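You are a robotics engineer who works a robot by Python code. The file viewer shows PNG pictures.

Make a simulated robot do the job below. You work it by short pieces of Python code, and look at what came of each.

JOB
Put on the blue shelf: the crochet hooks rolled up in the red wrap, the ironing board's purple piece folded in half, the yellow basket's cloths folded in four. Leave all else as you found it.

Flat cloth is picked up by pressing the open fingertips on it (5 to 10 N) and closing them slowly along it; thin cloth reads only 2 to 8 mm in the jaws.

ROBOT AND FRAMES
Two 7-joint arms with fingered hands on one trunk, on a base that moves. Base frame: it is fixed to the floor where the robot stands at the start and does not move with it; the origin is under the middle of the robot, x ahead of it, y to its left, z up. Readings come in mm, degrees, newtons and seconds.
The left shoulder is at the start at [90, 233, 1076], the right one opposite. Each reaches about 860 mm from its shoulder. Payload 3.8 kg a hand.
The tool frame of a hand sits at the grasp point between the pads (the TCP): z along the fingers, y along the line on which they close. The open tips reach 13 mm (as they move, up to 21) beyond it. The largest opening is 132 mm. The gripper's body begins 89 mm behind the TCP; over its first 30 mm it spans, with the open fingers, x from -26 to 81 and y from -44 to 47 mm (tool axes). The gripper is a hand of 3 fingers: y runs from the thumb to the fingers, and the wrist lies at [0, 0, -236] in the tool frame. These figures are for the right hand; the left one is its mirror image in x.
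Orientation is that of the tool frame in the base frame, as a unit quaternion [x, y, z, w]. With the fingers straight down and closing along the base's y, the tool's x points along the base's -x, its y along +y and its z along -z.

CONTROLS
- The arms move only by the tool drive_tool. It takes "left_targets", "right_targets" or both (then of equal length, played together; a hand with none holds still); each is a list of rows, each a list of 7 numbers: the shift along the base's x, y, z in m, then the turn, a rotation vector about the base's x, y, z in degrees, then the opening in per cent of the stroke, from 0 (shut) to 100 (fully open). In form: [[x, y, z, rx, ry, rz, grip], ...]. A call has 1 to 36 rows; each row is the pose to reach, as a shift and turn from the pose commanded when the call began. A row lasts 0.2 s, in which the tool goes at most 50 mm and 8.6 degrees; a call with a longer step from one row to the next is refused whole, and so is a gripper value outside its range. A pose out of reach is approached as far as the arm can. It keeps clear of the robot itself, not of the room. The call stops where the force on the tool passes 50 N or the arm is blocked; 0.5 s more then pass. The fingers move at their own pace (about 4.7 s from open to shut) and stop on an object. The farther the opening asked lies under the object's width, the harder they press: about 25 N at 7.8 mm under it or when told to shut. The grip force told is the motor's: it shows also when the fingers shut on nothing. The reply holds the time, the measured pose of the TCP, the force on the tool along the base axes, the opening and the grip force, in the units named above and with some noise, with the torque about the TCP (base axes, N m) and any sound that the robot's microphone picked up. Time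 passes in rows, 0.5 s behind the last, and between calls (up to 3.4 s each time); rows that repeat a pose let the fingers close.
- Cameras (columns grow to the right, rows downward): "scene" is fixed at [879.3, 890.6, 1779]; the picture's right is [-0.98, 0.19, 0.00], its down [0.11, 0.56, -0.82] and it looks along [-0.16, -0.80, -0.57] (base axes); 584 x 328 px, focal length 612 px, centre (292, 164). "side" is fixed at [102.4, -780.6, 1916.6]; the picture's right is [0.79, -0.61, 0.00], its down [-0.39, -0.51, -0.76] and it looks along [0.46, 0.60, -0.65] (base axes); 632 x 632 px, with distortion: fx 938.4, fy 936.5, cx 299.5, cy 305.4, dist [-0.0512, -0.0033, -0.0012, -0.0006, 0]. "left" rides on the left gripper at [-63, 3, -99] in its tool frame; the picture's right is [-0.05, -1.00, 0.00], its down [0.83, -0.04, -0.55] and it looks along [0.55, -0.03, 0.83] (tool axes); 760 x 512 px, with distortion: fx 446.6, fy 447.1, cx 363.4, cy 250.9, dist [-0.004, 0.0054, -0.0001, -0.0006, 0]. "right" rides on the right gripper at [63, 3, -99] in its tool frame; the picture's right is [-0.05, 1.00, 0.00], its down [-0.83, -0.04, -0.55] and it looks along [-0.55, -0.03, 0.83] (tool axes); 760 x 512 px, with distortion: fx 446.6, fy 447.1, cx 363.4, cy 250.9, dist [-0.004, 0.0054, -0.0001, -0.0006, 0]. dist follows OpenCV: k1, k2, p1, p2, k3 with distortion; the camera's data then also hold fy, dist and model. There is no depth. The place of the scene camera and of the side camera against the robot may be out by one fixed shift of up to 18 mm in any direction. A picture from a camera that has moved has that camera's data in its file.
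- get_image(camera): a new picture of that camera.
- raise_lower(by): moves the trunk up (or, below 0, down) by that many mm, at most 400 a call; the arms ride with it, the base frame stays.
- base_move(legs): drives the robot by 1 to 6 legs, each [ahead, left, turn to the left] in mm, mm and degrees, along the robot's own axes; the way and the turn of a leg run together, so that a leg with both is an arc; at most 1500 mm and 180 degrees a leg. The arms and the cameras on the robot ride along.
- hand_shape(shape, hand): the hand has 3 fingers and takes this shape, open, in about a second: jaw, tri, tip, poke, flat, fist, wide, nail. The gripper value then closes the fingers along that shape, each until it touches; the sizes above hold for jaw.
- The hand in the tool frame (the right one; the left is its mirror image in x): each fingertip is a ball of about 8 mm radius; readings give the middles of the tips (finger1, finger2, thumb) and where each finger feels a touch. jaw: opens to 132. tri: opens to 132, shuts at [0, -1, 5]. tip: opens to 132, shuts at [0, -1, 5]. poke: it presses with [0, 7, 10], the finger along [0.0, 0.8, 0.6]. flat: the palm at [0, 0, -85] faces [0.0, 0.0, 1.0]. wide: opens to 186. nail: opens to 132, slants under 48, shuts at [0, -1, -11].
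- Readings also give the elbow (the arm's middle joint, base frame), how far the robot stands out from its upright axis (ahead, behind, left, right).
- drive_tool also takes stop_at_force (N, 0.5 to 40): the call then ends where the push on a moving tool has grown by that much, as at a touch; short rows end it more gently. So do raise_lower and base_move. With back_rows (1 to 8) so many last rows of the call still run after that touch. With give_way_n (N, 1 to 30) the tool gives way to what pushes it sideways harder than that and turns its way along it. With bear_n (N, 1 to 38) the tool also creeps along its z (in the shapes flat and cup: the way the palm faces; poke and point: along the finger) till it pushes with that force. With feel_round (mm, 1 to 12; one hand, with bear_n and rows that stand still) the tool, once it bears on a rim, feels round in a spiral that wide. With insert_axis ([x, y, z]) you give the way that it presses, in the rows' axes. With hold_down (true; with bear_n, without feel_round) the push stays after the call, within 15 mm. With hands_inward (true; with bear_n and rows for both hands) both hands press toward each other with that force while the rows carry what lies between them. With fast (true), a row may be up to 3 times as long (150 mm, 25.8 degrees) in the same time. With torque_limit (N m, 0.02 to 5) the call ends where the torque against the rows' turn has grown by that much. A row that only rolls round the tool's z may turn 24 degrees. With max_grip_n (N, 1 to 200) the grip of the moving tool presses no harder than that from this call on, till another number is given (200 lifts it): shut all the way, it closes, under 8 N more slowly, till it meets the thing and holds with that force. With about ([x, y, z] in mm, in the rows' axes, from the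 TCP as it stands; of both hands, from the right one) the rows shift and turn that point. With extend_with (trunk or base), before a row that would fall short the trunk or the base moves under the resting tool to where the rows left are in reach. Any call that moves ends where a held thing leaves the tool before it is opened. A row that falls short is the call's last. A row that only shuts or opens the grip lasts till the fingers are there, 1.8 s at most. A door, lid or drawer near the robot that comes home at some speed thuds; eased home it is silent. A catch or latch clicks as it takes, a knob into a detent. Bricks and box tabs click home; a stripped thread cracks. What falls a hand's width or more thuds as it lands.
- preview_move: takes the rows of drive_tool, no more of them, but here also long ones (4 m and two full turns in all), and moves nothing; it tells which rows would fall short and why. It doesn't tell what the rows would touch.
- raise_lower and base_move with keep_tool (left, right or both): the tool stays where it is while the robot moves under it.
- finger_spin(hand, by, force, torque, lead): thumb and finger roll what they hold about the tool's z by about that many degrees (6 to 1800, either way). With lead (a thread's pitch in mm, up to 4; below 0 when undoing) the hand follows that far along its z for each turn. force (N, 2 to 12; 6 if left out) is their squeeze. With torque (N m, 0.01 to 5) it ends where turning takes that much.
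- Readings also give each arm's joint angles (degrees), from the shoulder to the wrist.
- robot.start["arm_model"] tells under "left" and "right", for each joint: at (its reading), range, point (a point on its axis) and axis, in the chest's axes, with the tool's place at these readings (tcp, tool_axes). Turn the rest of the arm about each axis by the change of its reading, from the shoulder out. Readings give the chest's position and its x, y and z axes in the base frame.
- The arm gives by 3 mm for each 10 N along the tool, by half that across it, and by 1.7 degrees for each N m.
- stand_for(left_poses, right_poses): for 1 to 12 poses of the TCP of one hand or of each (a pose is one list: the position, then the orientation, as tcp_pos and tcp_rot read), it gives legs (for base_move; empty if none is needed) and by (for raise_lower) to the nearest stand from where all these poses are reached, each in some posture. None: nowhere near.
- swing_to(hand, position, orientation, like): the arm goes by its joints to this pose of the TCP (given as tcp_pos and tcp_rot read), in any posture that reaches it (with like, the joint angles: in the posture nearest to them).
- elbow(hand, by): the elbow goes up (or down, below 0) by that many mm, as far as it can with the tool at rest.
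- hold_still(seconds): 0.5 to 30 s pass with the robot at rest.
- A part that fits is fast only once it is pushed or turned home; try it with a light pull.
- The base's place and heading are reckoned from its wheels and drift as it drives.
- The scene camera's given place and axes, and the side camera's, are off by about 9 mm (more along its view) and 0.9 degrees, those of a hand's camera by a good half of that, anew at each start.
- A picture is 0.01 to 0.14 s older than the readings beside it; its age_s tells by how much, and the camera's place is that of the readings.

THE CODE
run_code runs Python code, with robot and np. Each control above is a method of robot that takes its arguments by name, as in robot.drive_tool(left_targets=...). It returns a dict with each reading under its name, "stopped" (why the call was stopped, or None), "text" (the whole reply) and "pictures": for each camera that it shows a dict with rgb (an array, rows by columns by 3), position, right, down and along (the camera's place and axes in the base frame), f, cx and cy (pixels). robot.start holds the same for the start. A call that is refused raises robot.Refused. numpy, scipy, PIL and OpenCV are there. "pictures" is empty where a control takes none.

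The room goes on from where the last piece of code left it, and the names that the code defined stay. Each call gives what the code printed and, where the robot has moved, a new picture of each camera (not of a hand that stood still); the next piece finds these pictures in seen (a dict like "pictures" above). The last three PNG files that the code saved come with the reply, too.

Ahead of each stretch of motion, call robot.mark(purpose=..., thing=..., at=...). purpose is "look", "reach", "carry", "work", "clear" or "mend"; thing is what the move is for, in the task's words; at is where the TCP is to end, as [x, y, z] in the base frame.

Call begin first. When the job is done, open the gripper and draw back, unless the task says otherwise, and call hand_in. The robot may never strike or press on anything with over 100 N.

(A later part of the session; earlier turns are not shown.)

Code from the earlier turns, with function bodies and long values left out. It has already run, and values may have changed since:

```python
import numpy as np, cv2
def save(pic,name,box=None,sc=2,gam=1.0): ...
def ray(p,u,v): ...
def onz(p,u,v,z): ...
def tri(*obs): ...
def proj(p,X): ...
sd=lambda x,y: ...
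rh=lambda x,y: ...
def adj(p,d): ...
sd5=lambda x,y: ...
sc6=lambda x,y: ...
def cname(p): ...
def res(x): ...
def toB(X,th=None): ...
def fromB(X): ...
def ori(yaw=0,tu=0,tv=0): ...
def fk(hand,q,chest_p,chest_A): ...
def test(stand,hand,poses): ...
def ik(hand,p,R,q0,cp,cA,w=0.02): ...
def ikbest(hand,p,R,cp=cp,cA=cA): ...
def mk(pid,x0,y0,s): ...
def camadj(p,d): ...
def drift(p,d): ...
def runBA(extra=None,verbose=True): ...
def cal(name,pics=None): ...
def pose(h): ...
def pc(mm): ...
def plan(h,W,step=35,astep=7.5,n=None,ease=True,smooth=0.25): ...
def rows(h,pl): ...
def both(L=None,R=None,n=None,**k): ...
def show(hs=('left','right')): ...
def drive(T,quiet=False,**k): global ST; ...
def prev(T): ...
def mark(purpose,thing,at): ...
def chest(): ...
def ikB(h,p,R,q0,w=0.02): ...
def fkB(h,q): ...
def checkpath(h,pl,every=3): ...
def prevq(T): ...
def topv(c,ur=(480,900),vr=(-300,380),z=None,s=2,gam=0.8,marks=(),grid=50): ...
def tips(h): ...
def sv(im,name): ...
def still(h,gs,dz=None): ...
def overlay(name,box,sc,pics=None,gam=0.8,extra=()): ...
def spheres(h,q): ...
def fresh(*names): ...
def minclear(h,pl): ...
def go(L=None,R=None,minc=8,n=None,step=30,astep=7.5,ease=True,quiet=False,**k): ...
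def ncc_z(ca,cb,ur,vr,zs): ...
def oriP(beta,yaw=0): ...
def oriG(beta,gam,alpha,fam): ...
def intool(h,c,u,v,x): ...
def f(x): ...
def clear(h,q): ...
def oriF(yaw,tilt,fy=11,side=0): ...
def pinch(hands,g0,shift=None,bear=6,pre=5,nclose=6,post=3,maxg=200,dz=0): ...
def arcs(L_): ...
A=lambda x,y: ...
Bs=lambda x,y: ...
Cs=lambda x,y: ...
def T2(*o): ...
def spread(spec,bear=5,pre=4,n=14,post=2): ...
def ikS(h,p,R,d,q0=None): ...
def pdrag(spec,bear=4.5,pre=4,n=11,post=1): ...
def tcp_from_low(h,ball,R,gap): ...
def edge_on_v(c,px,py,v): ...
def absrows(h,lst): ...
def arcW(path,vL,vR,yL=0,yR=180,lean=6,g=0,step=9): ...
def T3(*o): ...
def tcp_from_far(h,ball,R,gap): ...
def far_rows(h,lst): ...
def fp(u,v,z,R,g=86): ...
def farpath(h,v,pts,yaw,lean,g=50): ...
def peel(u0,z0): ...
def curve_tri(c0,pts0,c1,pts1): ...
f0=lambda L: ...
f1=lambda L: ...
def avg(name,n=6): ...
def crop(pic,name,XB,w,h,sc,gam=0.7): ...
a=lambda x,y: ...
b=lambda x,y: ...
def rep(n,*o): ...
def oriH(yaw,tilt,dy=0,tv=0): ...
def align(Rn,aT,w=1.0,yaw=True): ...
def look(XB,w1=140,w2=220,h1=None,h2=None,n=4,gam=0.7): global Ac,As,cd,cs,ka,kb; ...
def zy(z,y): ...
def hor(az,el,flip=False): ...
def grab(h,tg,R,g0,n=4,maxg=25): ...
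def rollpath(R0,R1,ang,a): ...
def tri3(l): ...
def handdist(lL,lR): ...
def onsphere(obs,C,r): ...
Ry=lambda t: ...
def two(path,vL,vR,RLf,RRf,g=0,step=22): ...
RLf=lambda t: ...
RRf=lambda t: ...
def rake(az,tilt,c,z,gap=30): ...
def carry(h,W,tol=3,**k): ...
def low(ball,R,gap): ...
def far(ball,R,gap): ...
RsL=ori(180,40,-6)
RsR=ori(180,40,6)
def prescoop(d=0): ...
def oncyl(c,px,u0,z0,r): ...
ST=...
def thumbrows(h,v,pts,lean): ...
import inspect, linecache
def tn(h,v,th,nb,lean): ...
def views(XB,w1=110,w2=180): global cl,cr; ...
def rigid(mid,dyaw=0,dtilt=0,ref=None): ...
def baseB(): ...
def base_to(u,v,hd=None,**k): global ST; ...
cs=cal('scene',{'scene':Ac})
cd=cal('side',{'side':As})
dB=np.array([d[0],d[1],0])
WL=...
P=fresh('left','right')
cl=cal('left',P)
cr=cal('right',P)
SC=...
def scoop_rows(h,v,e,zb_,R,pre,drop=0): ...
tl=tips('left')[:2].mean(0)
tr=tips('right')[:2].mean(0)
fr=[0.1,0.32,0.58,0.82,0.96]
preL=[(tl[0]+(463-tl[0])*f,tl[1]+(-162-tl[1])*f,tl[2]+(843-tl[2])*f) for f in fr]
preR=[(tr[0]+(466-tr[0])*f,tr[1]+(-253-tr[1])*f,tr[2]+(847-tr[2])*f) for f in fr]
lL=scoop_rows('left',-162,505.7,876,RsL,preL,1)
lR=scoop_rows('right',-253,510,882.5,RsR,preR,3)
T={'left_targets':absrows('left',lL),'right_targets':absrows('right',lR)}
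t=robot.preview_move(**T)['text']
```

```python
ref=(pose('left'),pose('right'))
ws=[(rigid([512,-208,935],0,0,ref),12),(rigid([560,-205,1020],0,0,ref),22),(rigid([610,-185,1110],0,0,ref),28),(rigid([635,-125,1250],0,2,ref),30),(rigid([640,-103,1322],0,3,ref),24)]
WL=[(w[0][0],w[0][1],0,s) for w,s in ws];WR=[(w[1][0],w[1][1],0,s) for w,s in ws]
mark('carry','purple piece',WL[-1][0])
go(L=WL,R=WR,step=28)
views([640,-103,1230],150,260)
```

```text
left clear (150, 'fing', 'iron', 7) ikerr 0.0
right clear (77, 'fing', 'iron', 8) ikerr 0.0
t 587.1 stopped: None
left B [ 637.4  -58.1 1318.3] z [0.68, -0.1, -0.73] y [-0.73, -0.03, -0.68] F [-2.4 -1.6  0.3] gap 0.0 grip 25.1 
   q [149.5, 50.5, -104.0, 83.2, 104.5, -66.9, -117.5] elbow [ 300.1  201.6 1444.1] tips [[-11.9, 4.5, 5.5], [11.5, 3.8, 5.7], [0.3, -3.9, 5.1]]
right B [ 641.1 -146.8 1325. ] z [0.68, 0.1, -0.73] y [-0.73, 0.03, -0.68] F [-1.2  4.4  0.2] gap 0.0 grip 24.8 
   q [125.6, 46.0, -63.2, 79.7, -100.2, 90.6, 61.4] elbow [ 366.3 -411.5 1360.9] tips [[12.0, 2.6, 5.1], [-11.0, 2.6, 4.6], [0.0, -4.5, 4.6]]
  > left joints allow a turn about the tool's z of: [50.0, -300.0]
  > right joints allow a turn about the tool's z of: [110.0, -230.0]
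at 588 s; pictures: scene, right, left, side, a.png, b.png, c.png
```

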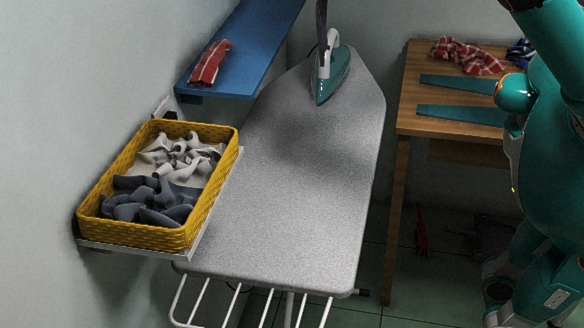

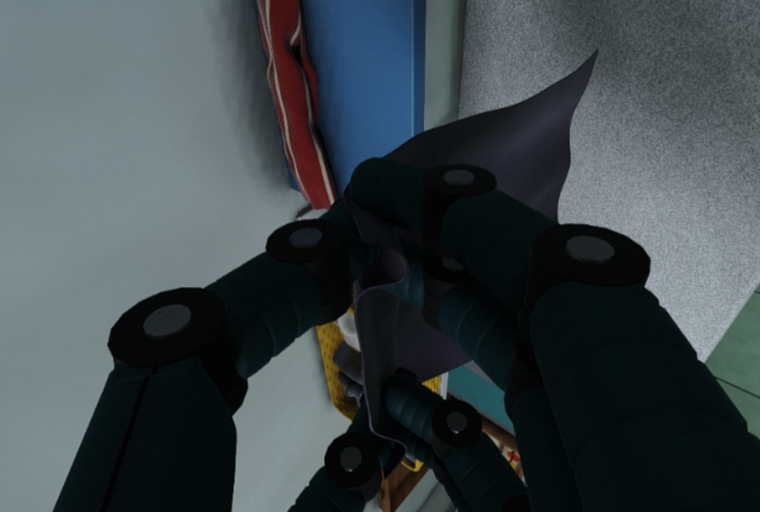

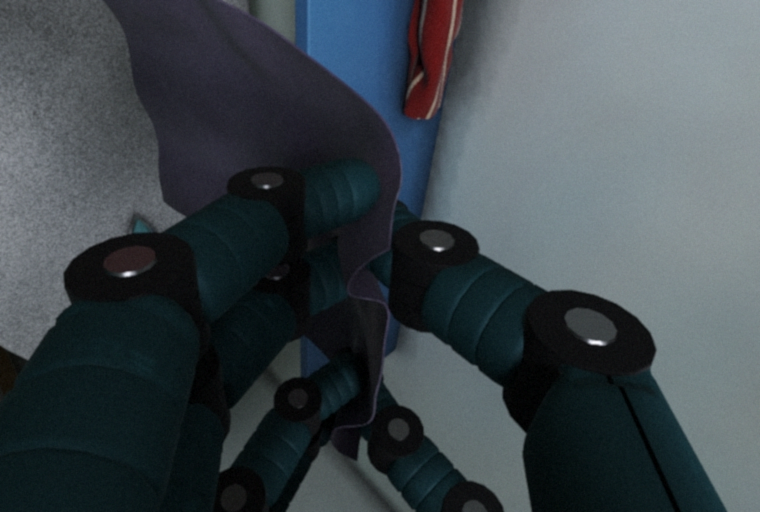

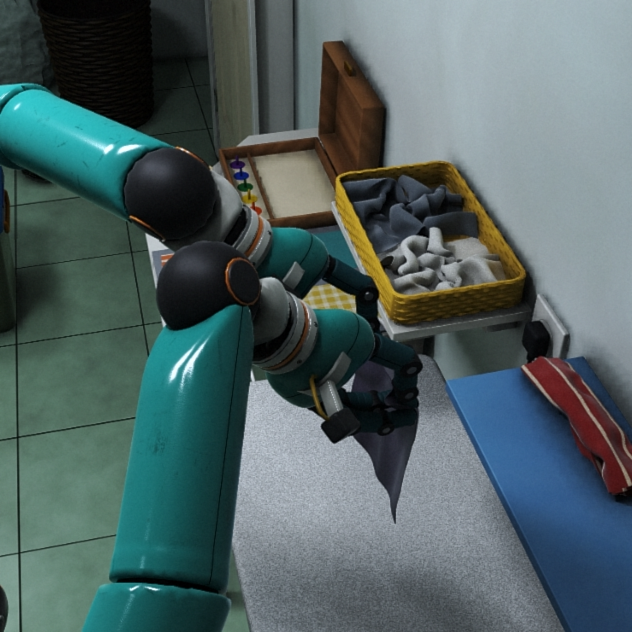

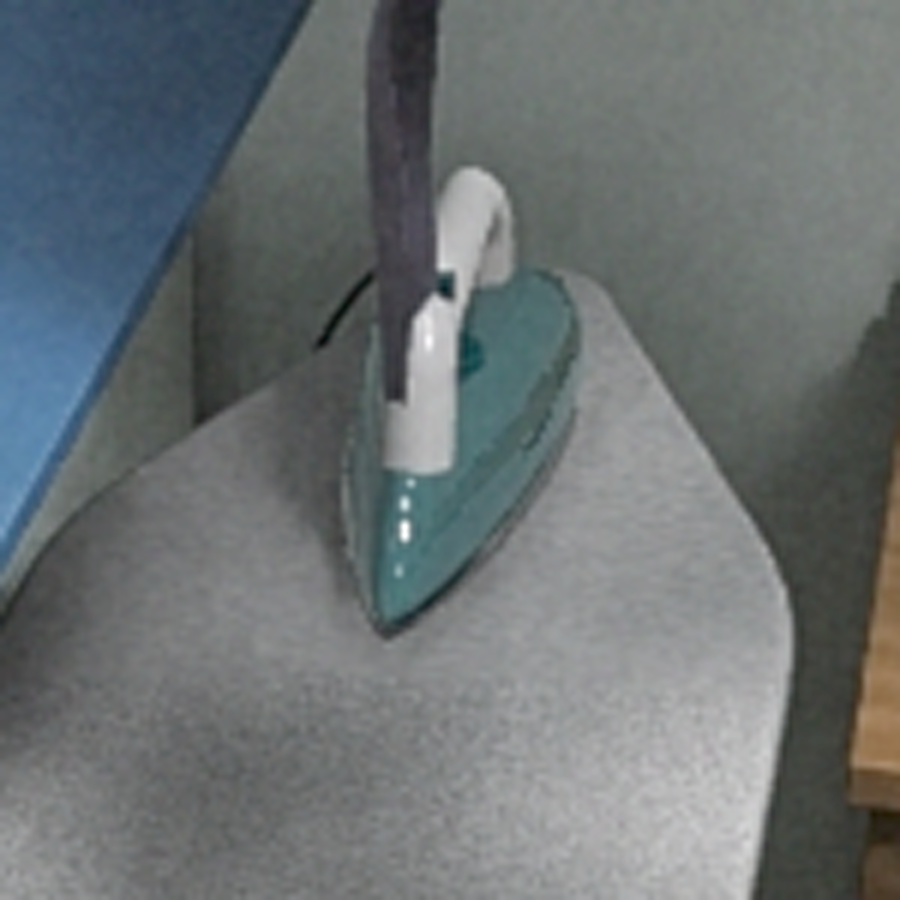

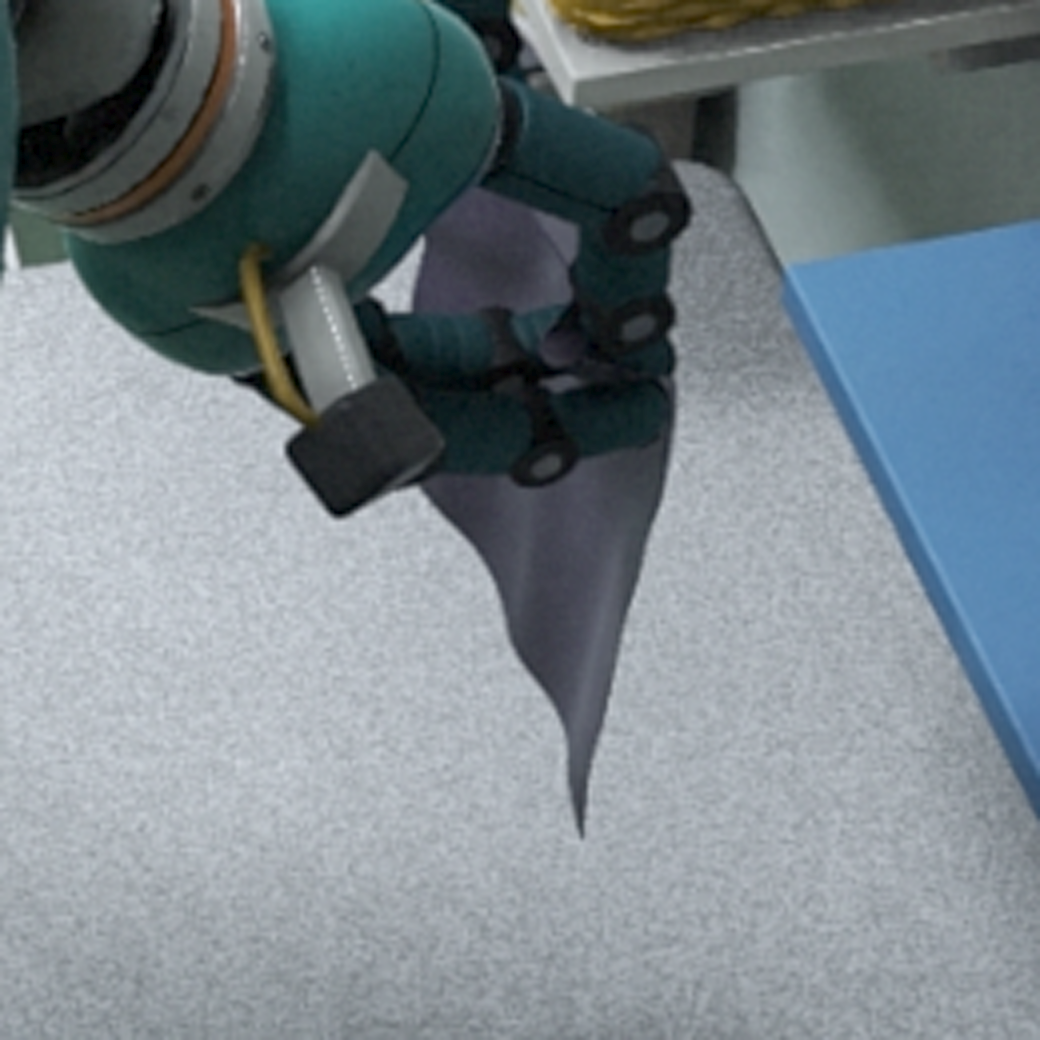

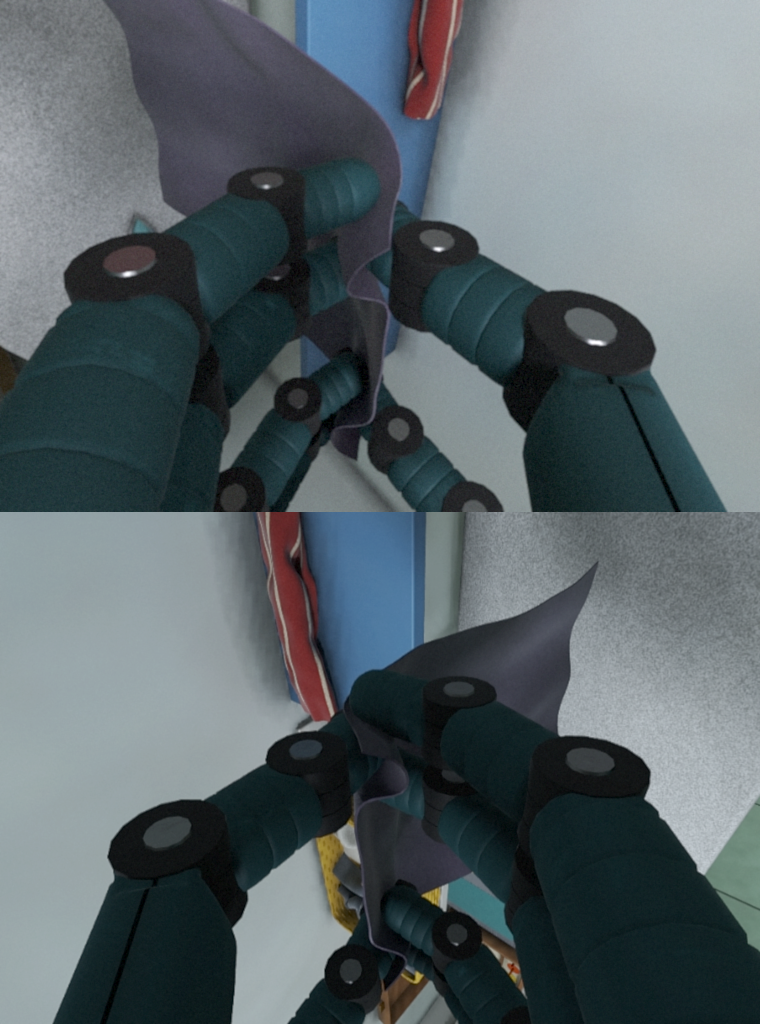

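```python
print('bottom right',T3(b(583,838),(cr,598,49)),T3((cl,165,202),(cr,598,49)),T3(b(583,838),a(435,290)))
print('bottom left on z',toB(onz(*a(395,402),1136)))
mark('carry','purple piece',pose('left')[0]+[95,17,0])
base_to(152,-85);show()
views([735,-86,1200],150,260)
print('shelf edge L',[toB(onz(cl,x,y,1113)).round(1) for x,y in[(300,10)]])
```

```text
bottom right (array([ 644.8, -148.8, 1164.5]), [0.7, 0.7]) (array([ 647.2, -143.3, 1145.4]), [2.5, 2.5]) (array([ 650.5, -138.8, 1150.7]), [0.9, 0.9])
bottom left on z [ 654.6  -69.5 1136. ]
base [155.9 -88.   -0.7] None
t 589.4 stopped: None
left B [ 730.2  -40.5 1319.6] z [0.68, -0.1, -0.73] y [-0.73, -0.03, -0.68] F [-2.3 -1.5  0.2] gap 0.0 grip 24.8 
   q [149.5, 50.5, -104.0, 83.2, 104.5, -66.9, -117.5] elbow [ 393.8  219.8 1444.8] tips [[-12.2, 5.8, 6.6], [11.6, 4.8, 7.0], [0.1, -3.1, 4.0]]
right B [ 734.2 -129.2 1326.5] z [0.68, 0.1, -0.73] y [-0.73, 0.03, -0.68] F [-1.4  4.1  0.4] gap 0.0 grip 25.1 
   q [125.7, 45.9, -63.2, 79.6, -100.3, 90.6, 61.4] elbow [ 460.8 -392.7 1361.1] tips [[12.0, 2.6, 5.1], [-11.0, 2.6, 4.6], [0.0, -4.5, 4.6]]
shelf edge L [array([ 863.7,  -38.4, 1113. ])]
at 591 s; pictures: scene, right, left, side, a.png, b.png, c.png
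```

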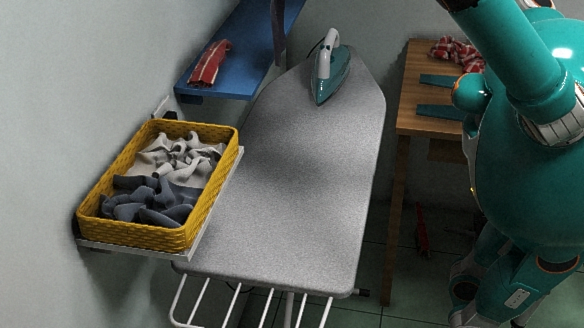

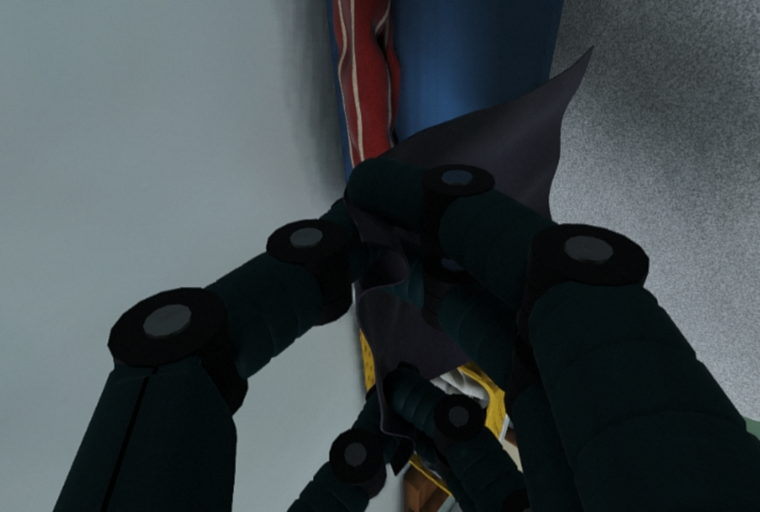

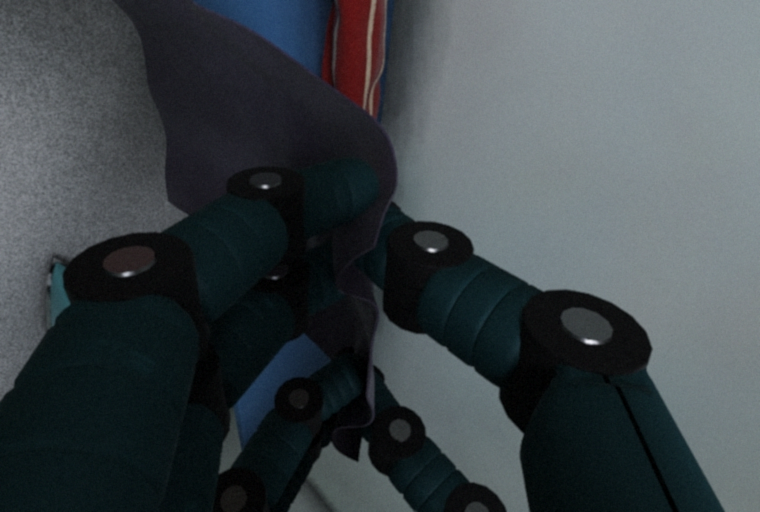

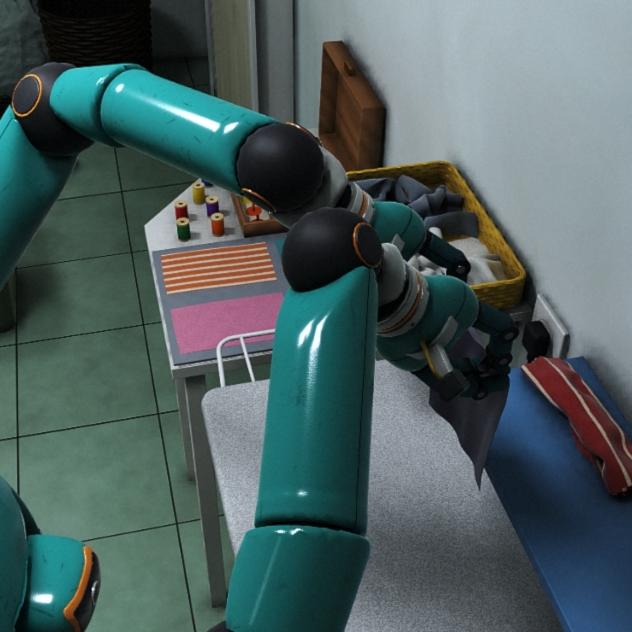

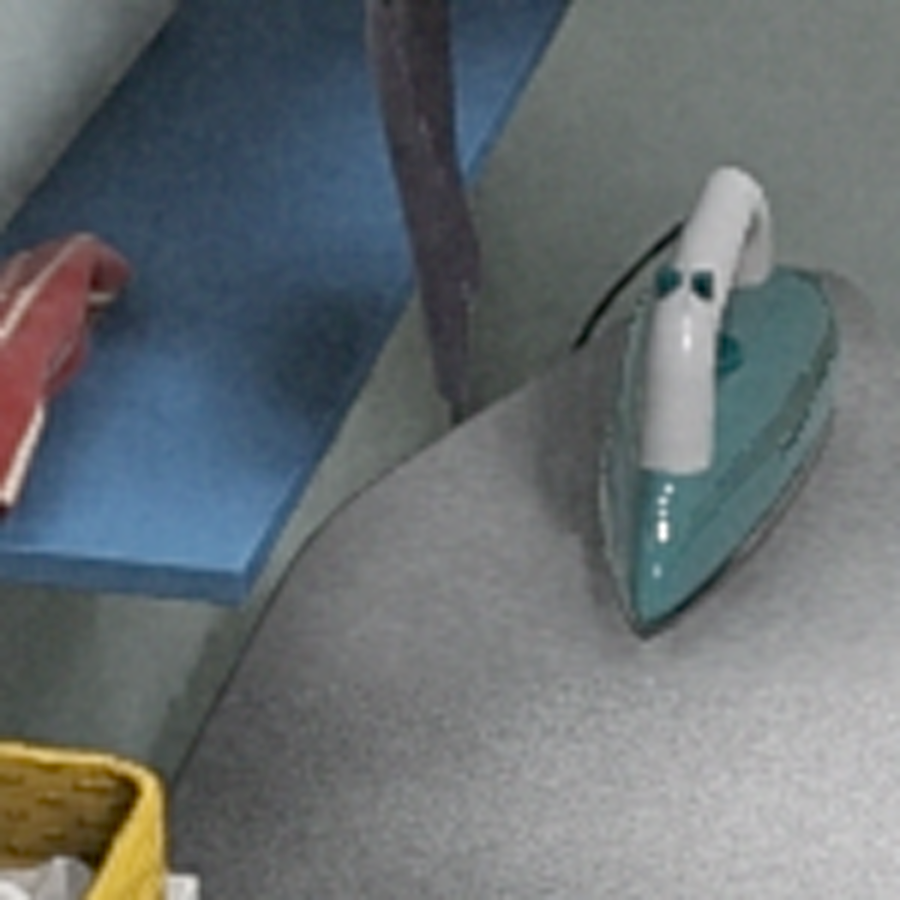

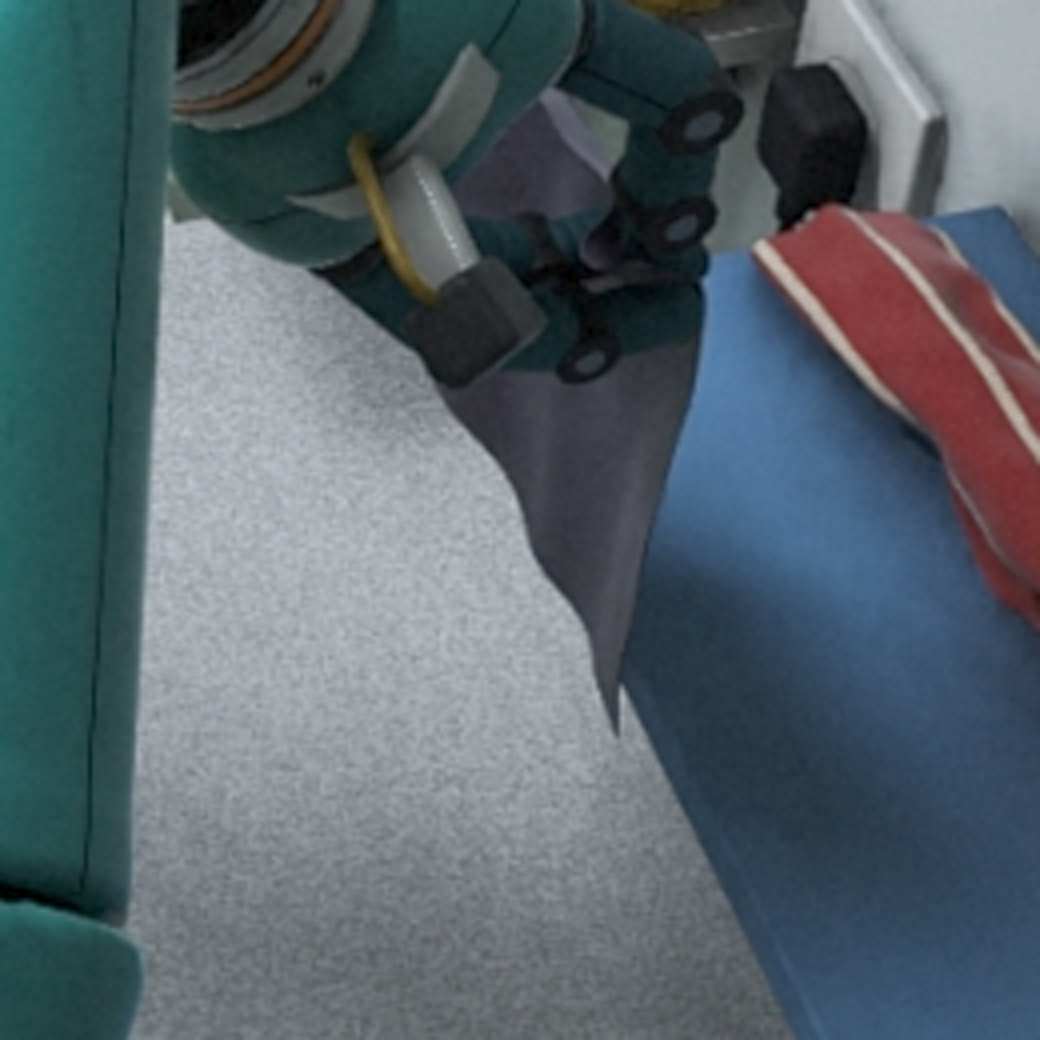

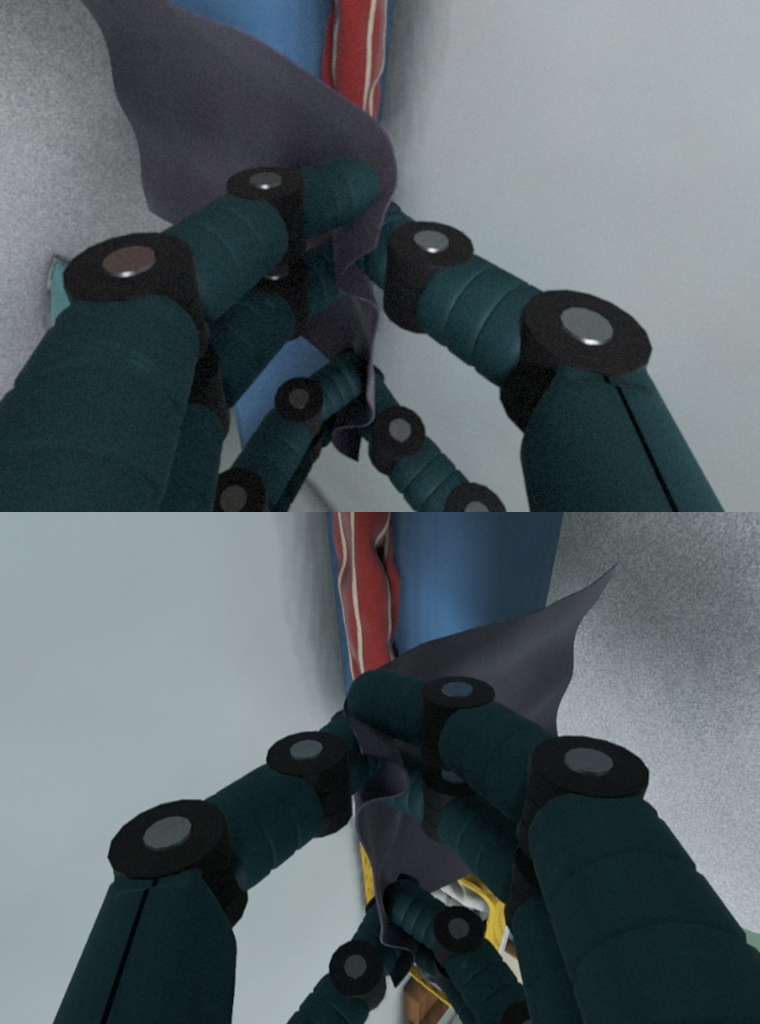

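```python
print('edge R',[toB(onz(cr,x,y,1105)).round(1) for x,y in[(560,2),(548,80)]],'edge L',[toB(onz(cl,x,y,1096)).round(1) for x,y in[(236,410),(243,448)]])
ref=(pose('left'),pose('right'))
zs=1118
pts=[(750,-98,zs+178,14),(770,-104,zs+172,12),(792,-105,zs+167,12),(816,-105,zs+149,14),(840,-105,zs+124,14),(872,-105,zs+90,12)]
ws=[(rigid([u,v,z],0,0,ref),s) for u,v,z,s in pts]
WL=[(w[0][0]+[0,-1.7,0],w[0][1],0,s) for w,s in ws];WR=[(w[1][0]+[0,1.7,0],w[1][1],0,s) for w,s in ws]
mark('work','purple piece',WL[-1][0])
go(L=WL,R=WR,step=14)
views([840,-100,1140],110,220)
sv(np.hstack([topv(cs,ur=(750,950),vr=(-190,40),s=3,z=1123,grid=20,gam=0.6),topv(cd,ur=(750,950),vr=(-190,40),s=3,z=1123,grid=20,gam=0.6)]),'c.png')
```

```text
edge R [array([ 783.2, -133.8, 1105. ]), array([ 782. ,  -89.6, 1105. ])] edge L [array([ 777.5, -456.2, 1096. ]), array([ 777.3, -546.2, 1096. ])]
left clear (64, 'fing', 'wall', 16) ikerr 0.0
right clear (64, 'fing', 'wall', 16) ikerr 0.0
t 595.2 stopped: None
left B [ 871.4  -62.3 1203.6] z [0.68, -0.09, -0.73] y [-0.73, -0.03, -0.68] F [-2.7  1.5  1. ] gap 0.0 grip 25.0 
   q [130.6, 33.7, -105.5, 55.9, 101.3, -55.7, -128.0] elbow [ 477.9  147.6 1357. ] tips [[-12.2, 5.8, 6.6], [11.6, 4.8, 7.0], [0.4, -1.9, 3.6]]
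right B [ 875.1 -147.4 1211.2] z [0.68, 0.1, -0.72] y [-0.73, 0.03, -0.68] F [-0.6  1.5  0.1] gap 0.0 grip 24.8 
   q [114.0, 36.3, -68.0, 57.0, -107.7, 72.6, 47.1] elbow [ 500.  -358.1 1290.9] tips [[11.3, 0.1, 4.1], [-11.0, 2.6, 4.6], [0.1, -3.5, 4.1]]
  > left joints allow a turn about the tool's z of: [40.0, -310.0]
  > right joints allow a turn about the tool's z of: [130.0, -220.0]
at 595 s; pictures: scene, right, left, side, a.png, b.png, c.png
```

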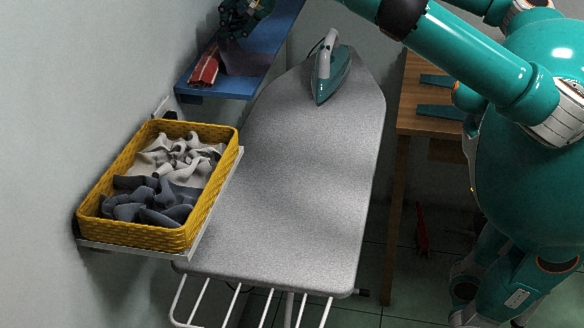

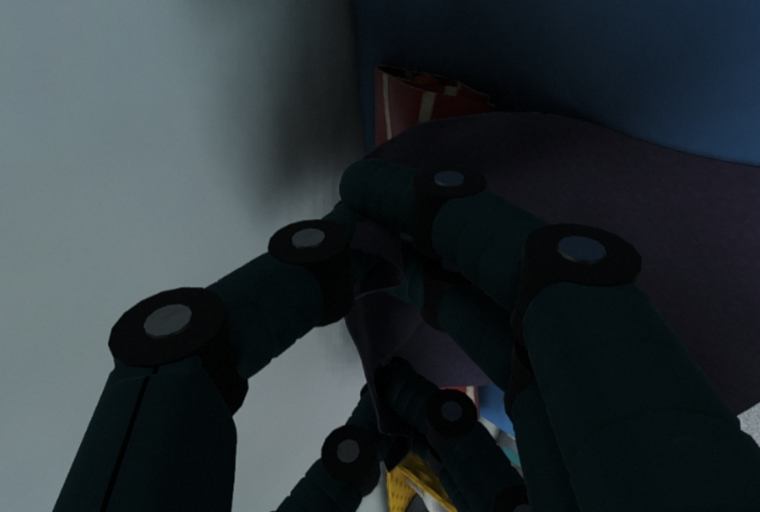

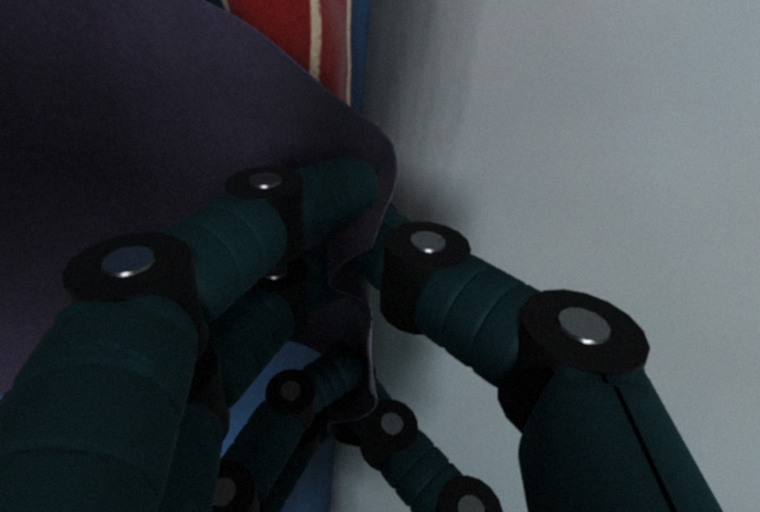

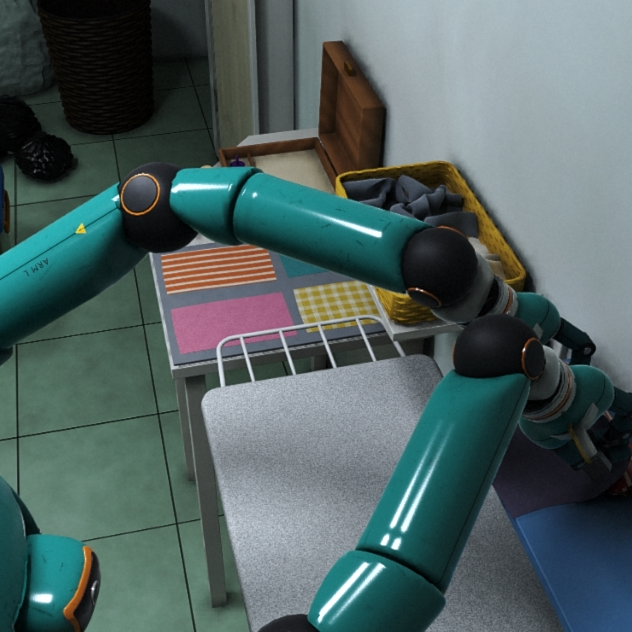

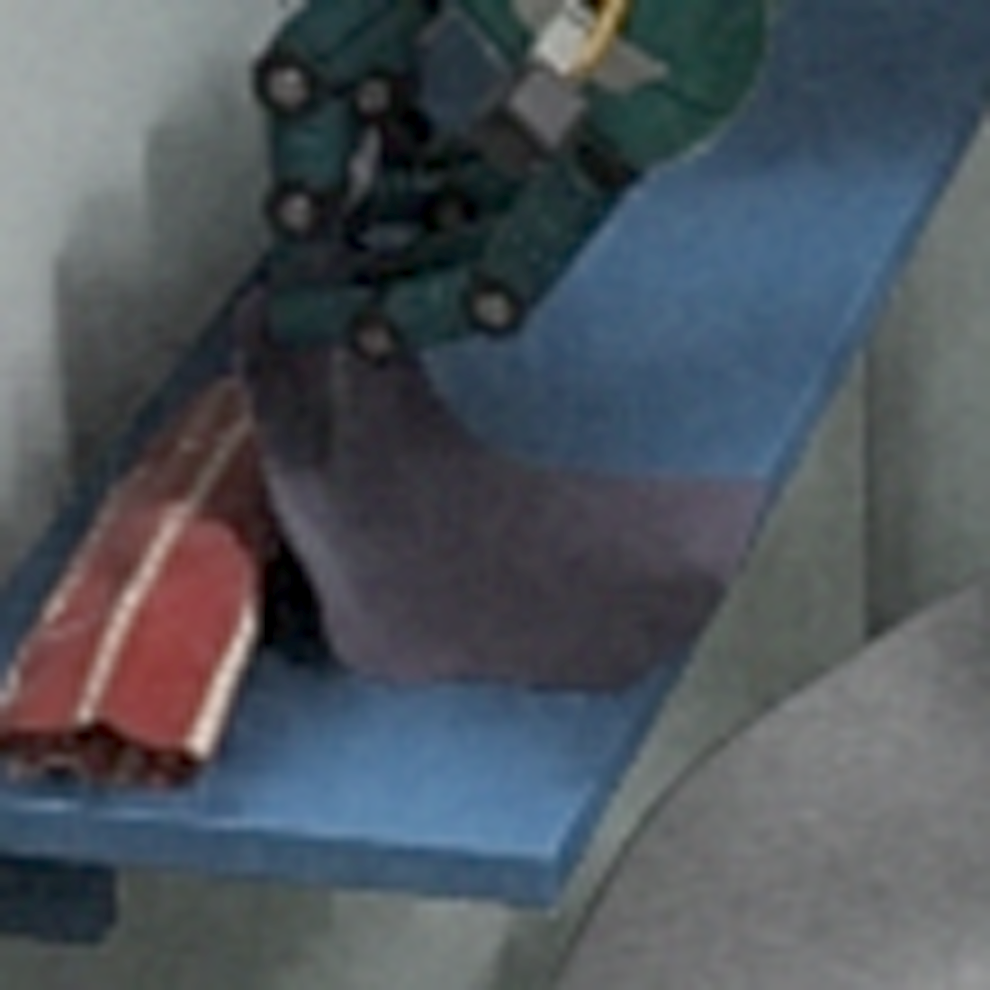

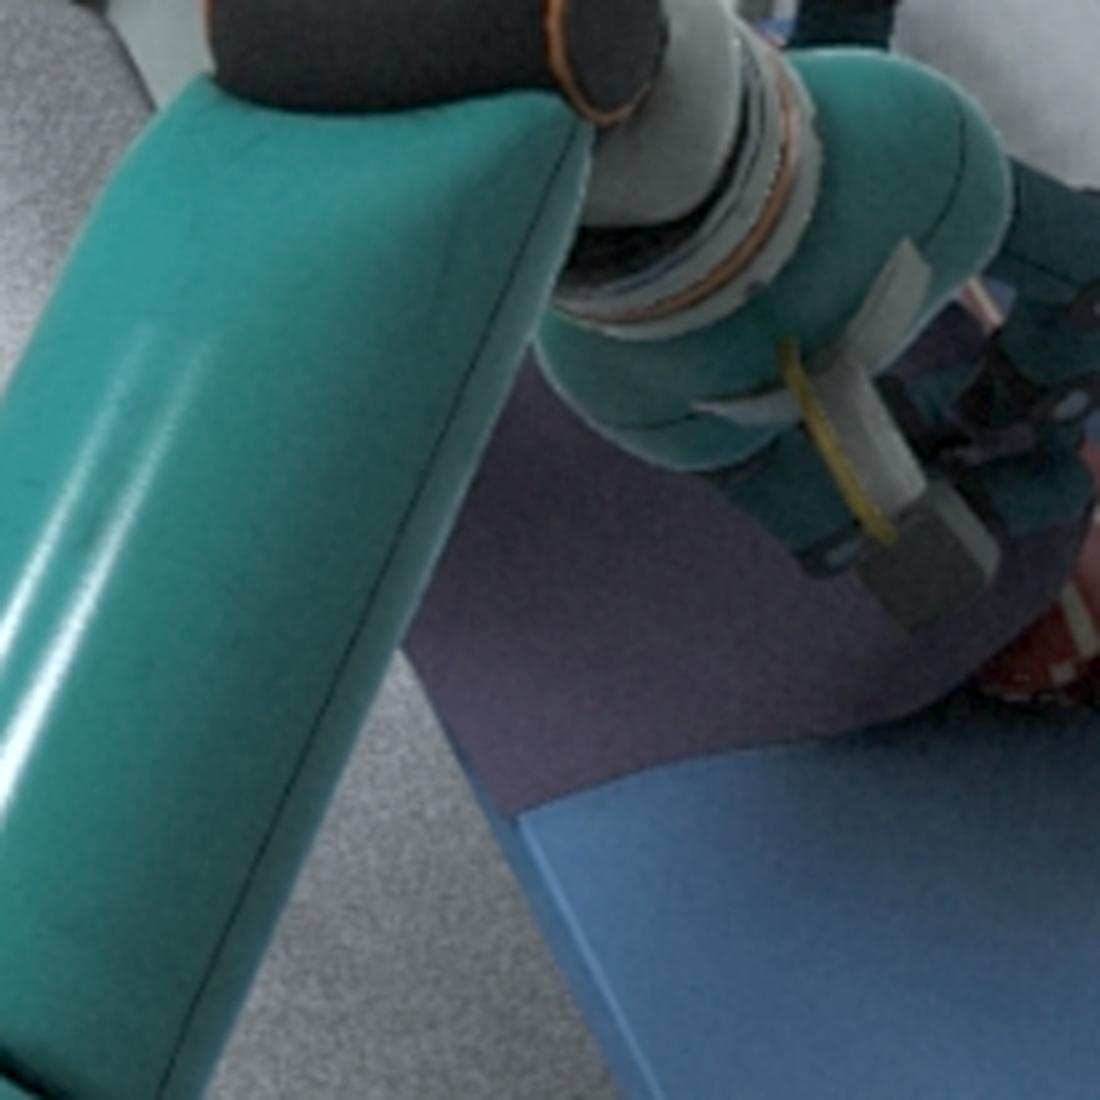

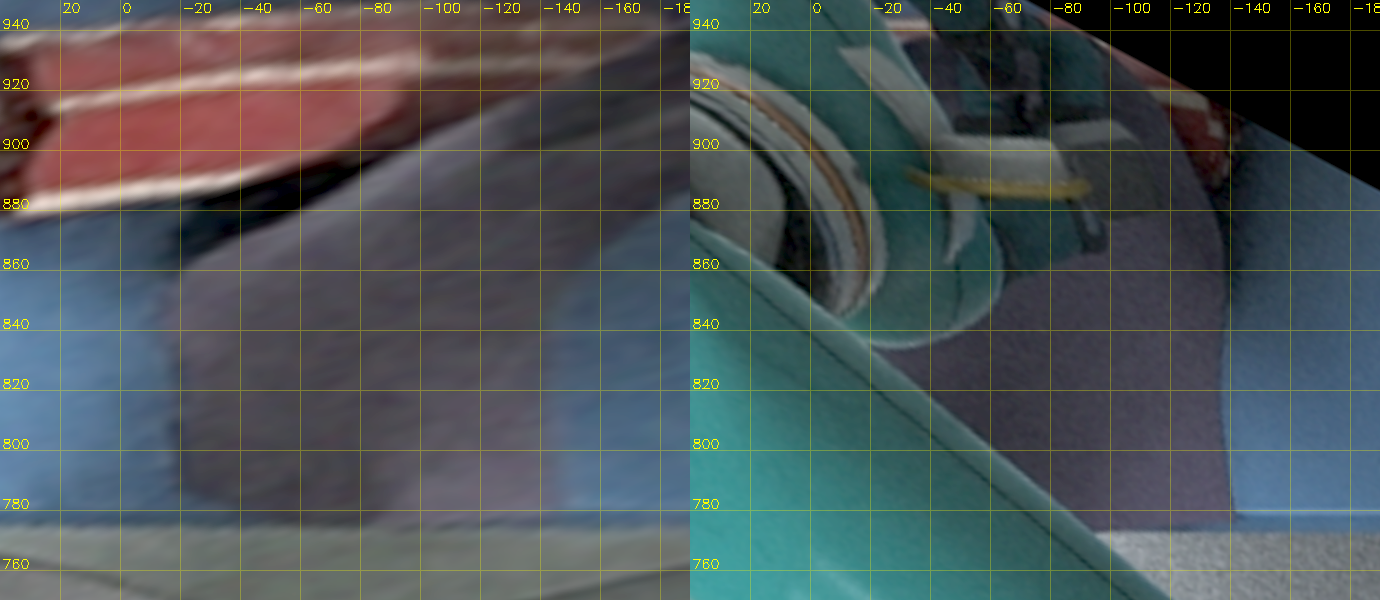

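```python
ref=(pose('left'),pose('right'))
pts=[(868,-104,zs+86,0,10),(850,-102,zs+78,1,13),(829,-99,zs+62,2,13),(812,-96,zs+42,4,12),(802,-94,zs+23,5,8)]
ws=[(rigid([u,v,z],0,dt,ref),s) for u,v,z,dt,s in pts]
WL=[(w[0][0],w[0][1],0,s) for w,s in ws];WR=[(w[1][0],w[1][1],0,s) for w,s in ws]
mark('work','purple piece',WL[-1][0])
go(L=WL,R=WR,step=13,minc=-10)
print(tips('left'),tips('right'))
views([830,-90,1130],100,200)
```

```text
left clear (5, 'fing', 'blue', 10) ikerr 0.0
right clear (3, 'fing', 'blue', 10) ikerr 0.0
t 597.8 stopped: None
left B [ 800.4  -51.3 1137.2] z [0.74, -0.09, -0.66] y [-0.67, -0.03, -0.74] F [-2.9  1.8  1. ] gap 0.0 grip 24.8 
   q [136.6, 43.5, -115.9, 92.0, 78.0, -46.0, -92.1] elbow [ 453.2  196.6 1387.9] tips [[-12.2, 5.8, 6.6], [11.6, 4.8, 7.0], [0.4, -1.9, 3.6]]
right B [ 803.7 -136.1 1145.1] z [0.74, 0.1, -0.66] y [-0.67, 0.03, -0.74] F [-0.5  1.1 -0.1] gap 0.0 grip 24.7 
   q [106.7, 46.5, -70.9, 91.4, -120.3, 73.2, 72.2] elbow [ 492.8 -423.6 1263.2] tips [[11.3, 0.1, 4.1], [-11.0, 2.6, 4.6], [0.2, -3.0, 3.8]]
  > left joints allow a turn about the tool's z of: [80.0, -350.0]
  > right joints allow a turn about the tool's z of: [130.0, -250.0]
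[[ 802.   -40.  1127.5]
 [ 801.9  -63.6 1130. ]
 [ 804.3  -52.  1136.3]] [[ 807.2 -147.  1141.3]
 [ 804.8 -124.7 1141.1]
 [ 808.5 -136.1 1144.8]]
at 598 s; pictures: scene, right, left, side, a.png, b.png, c.png
```

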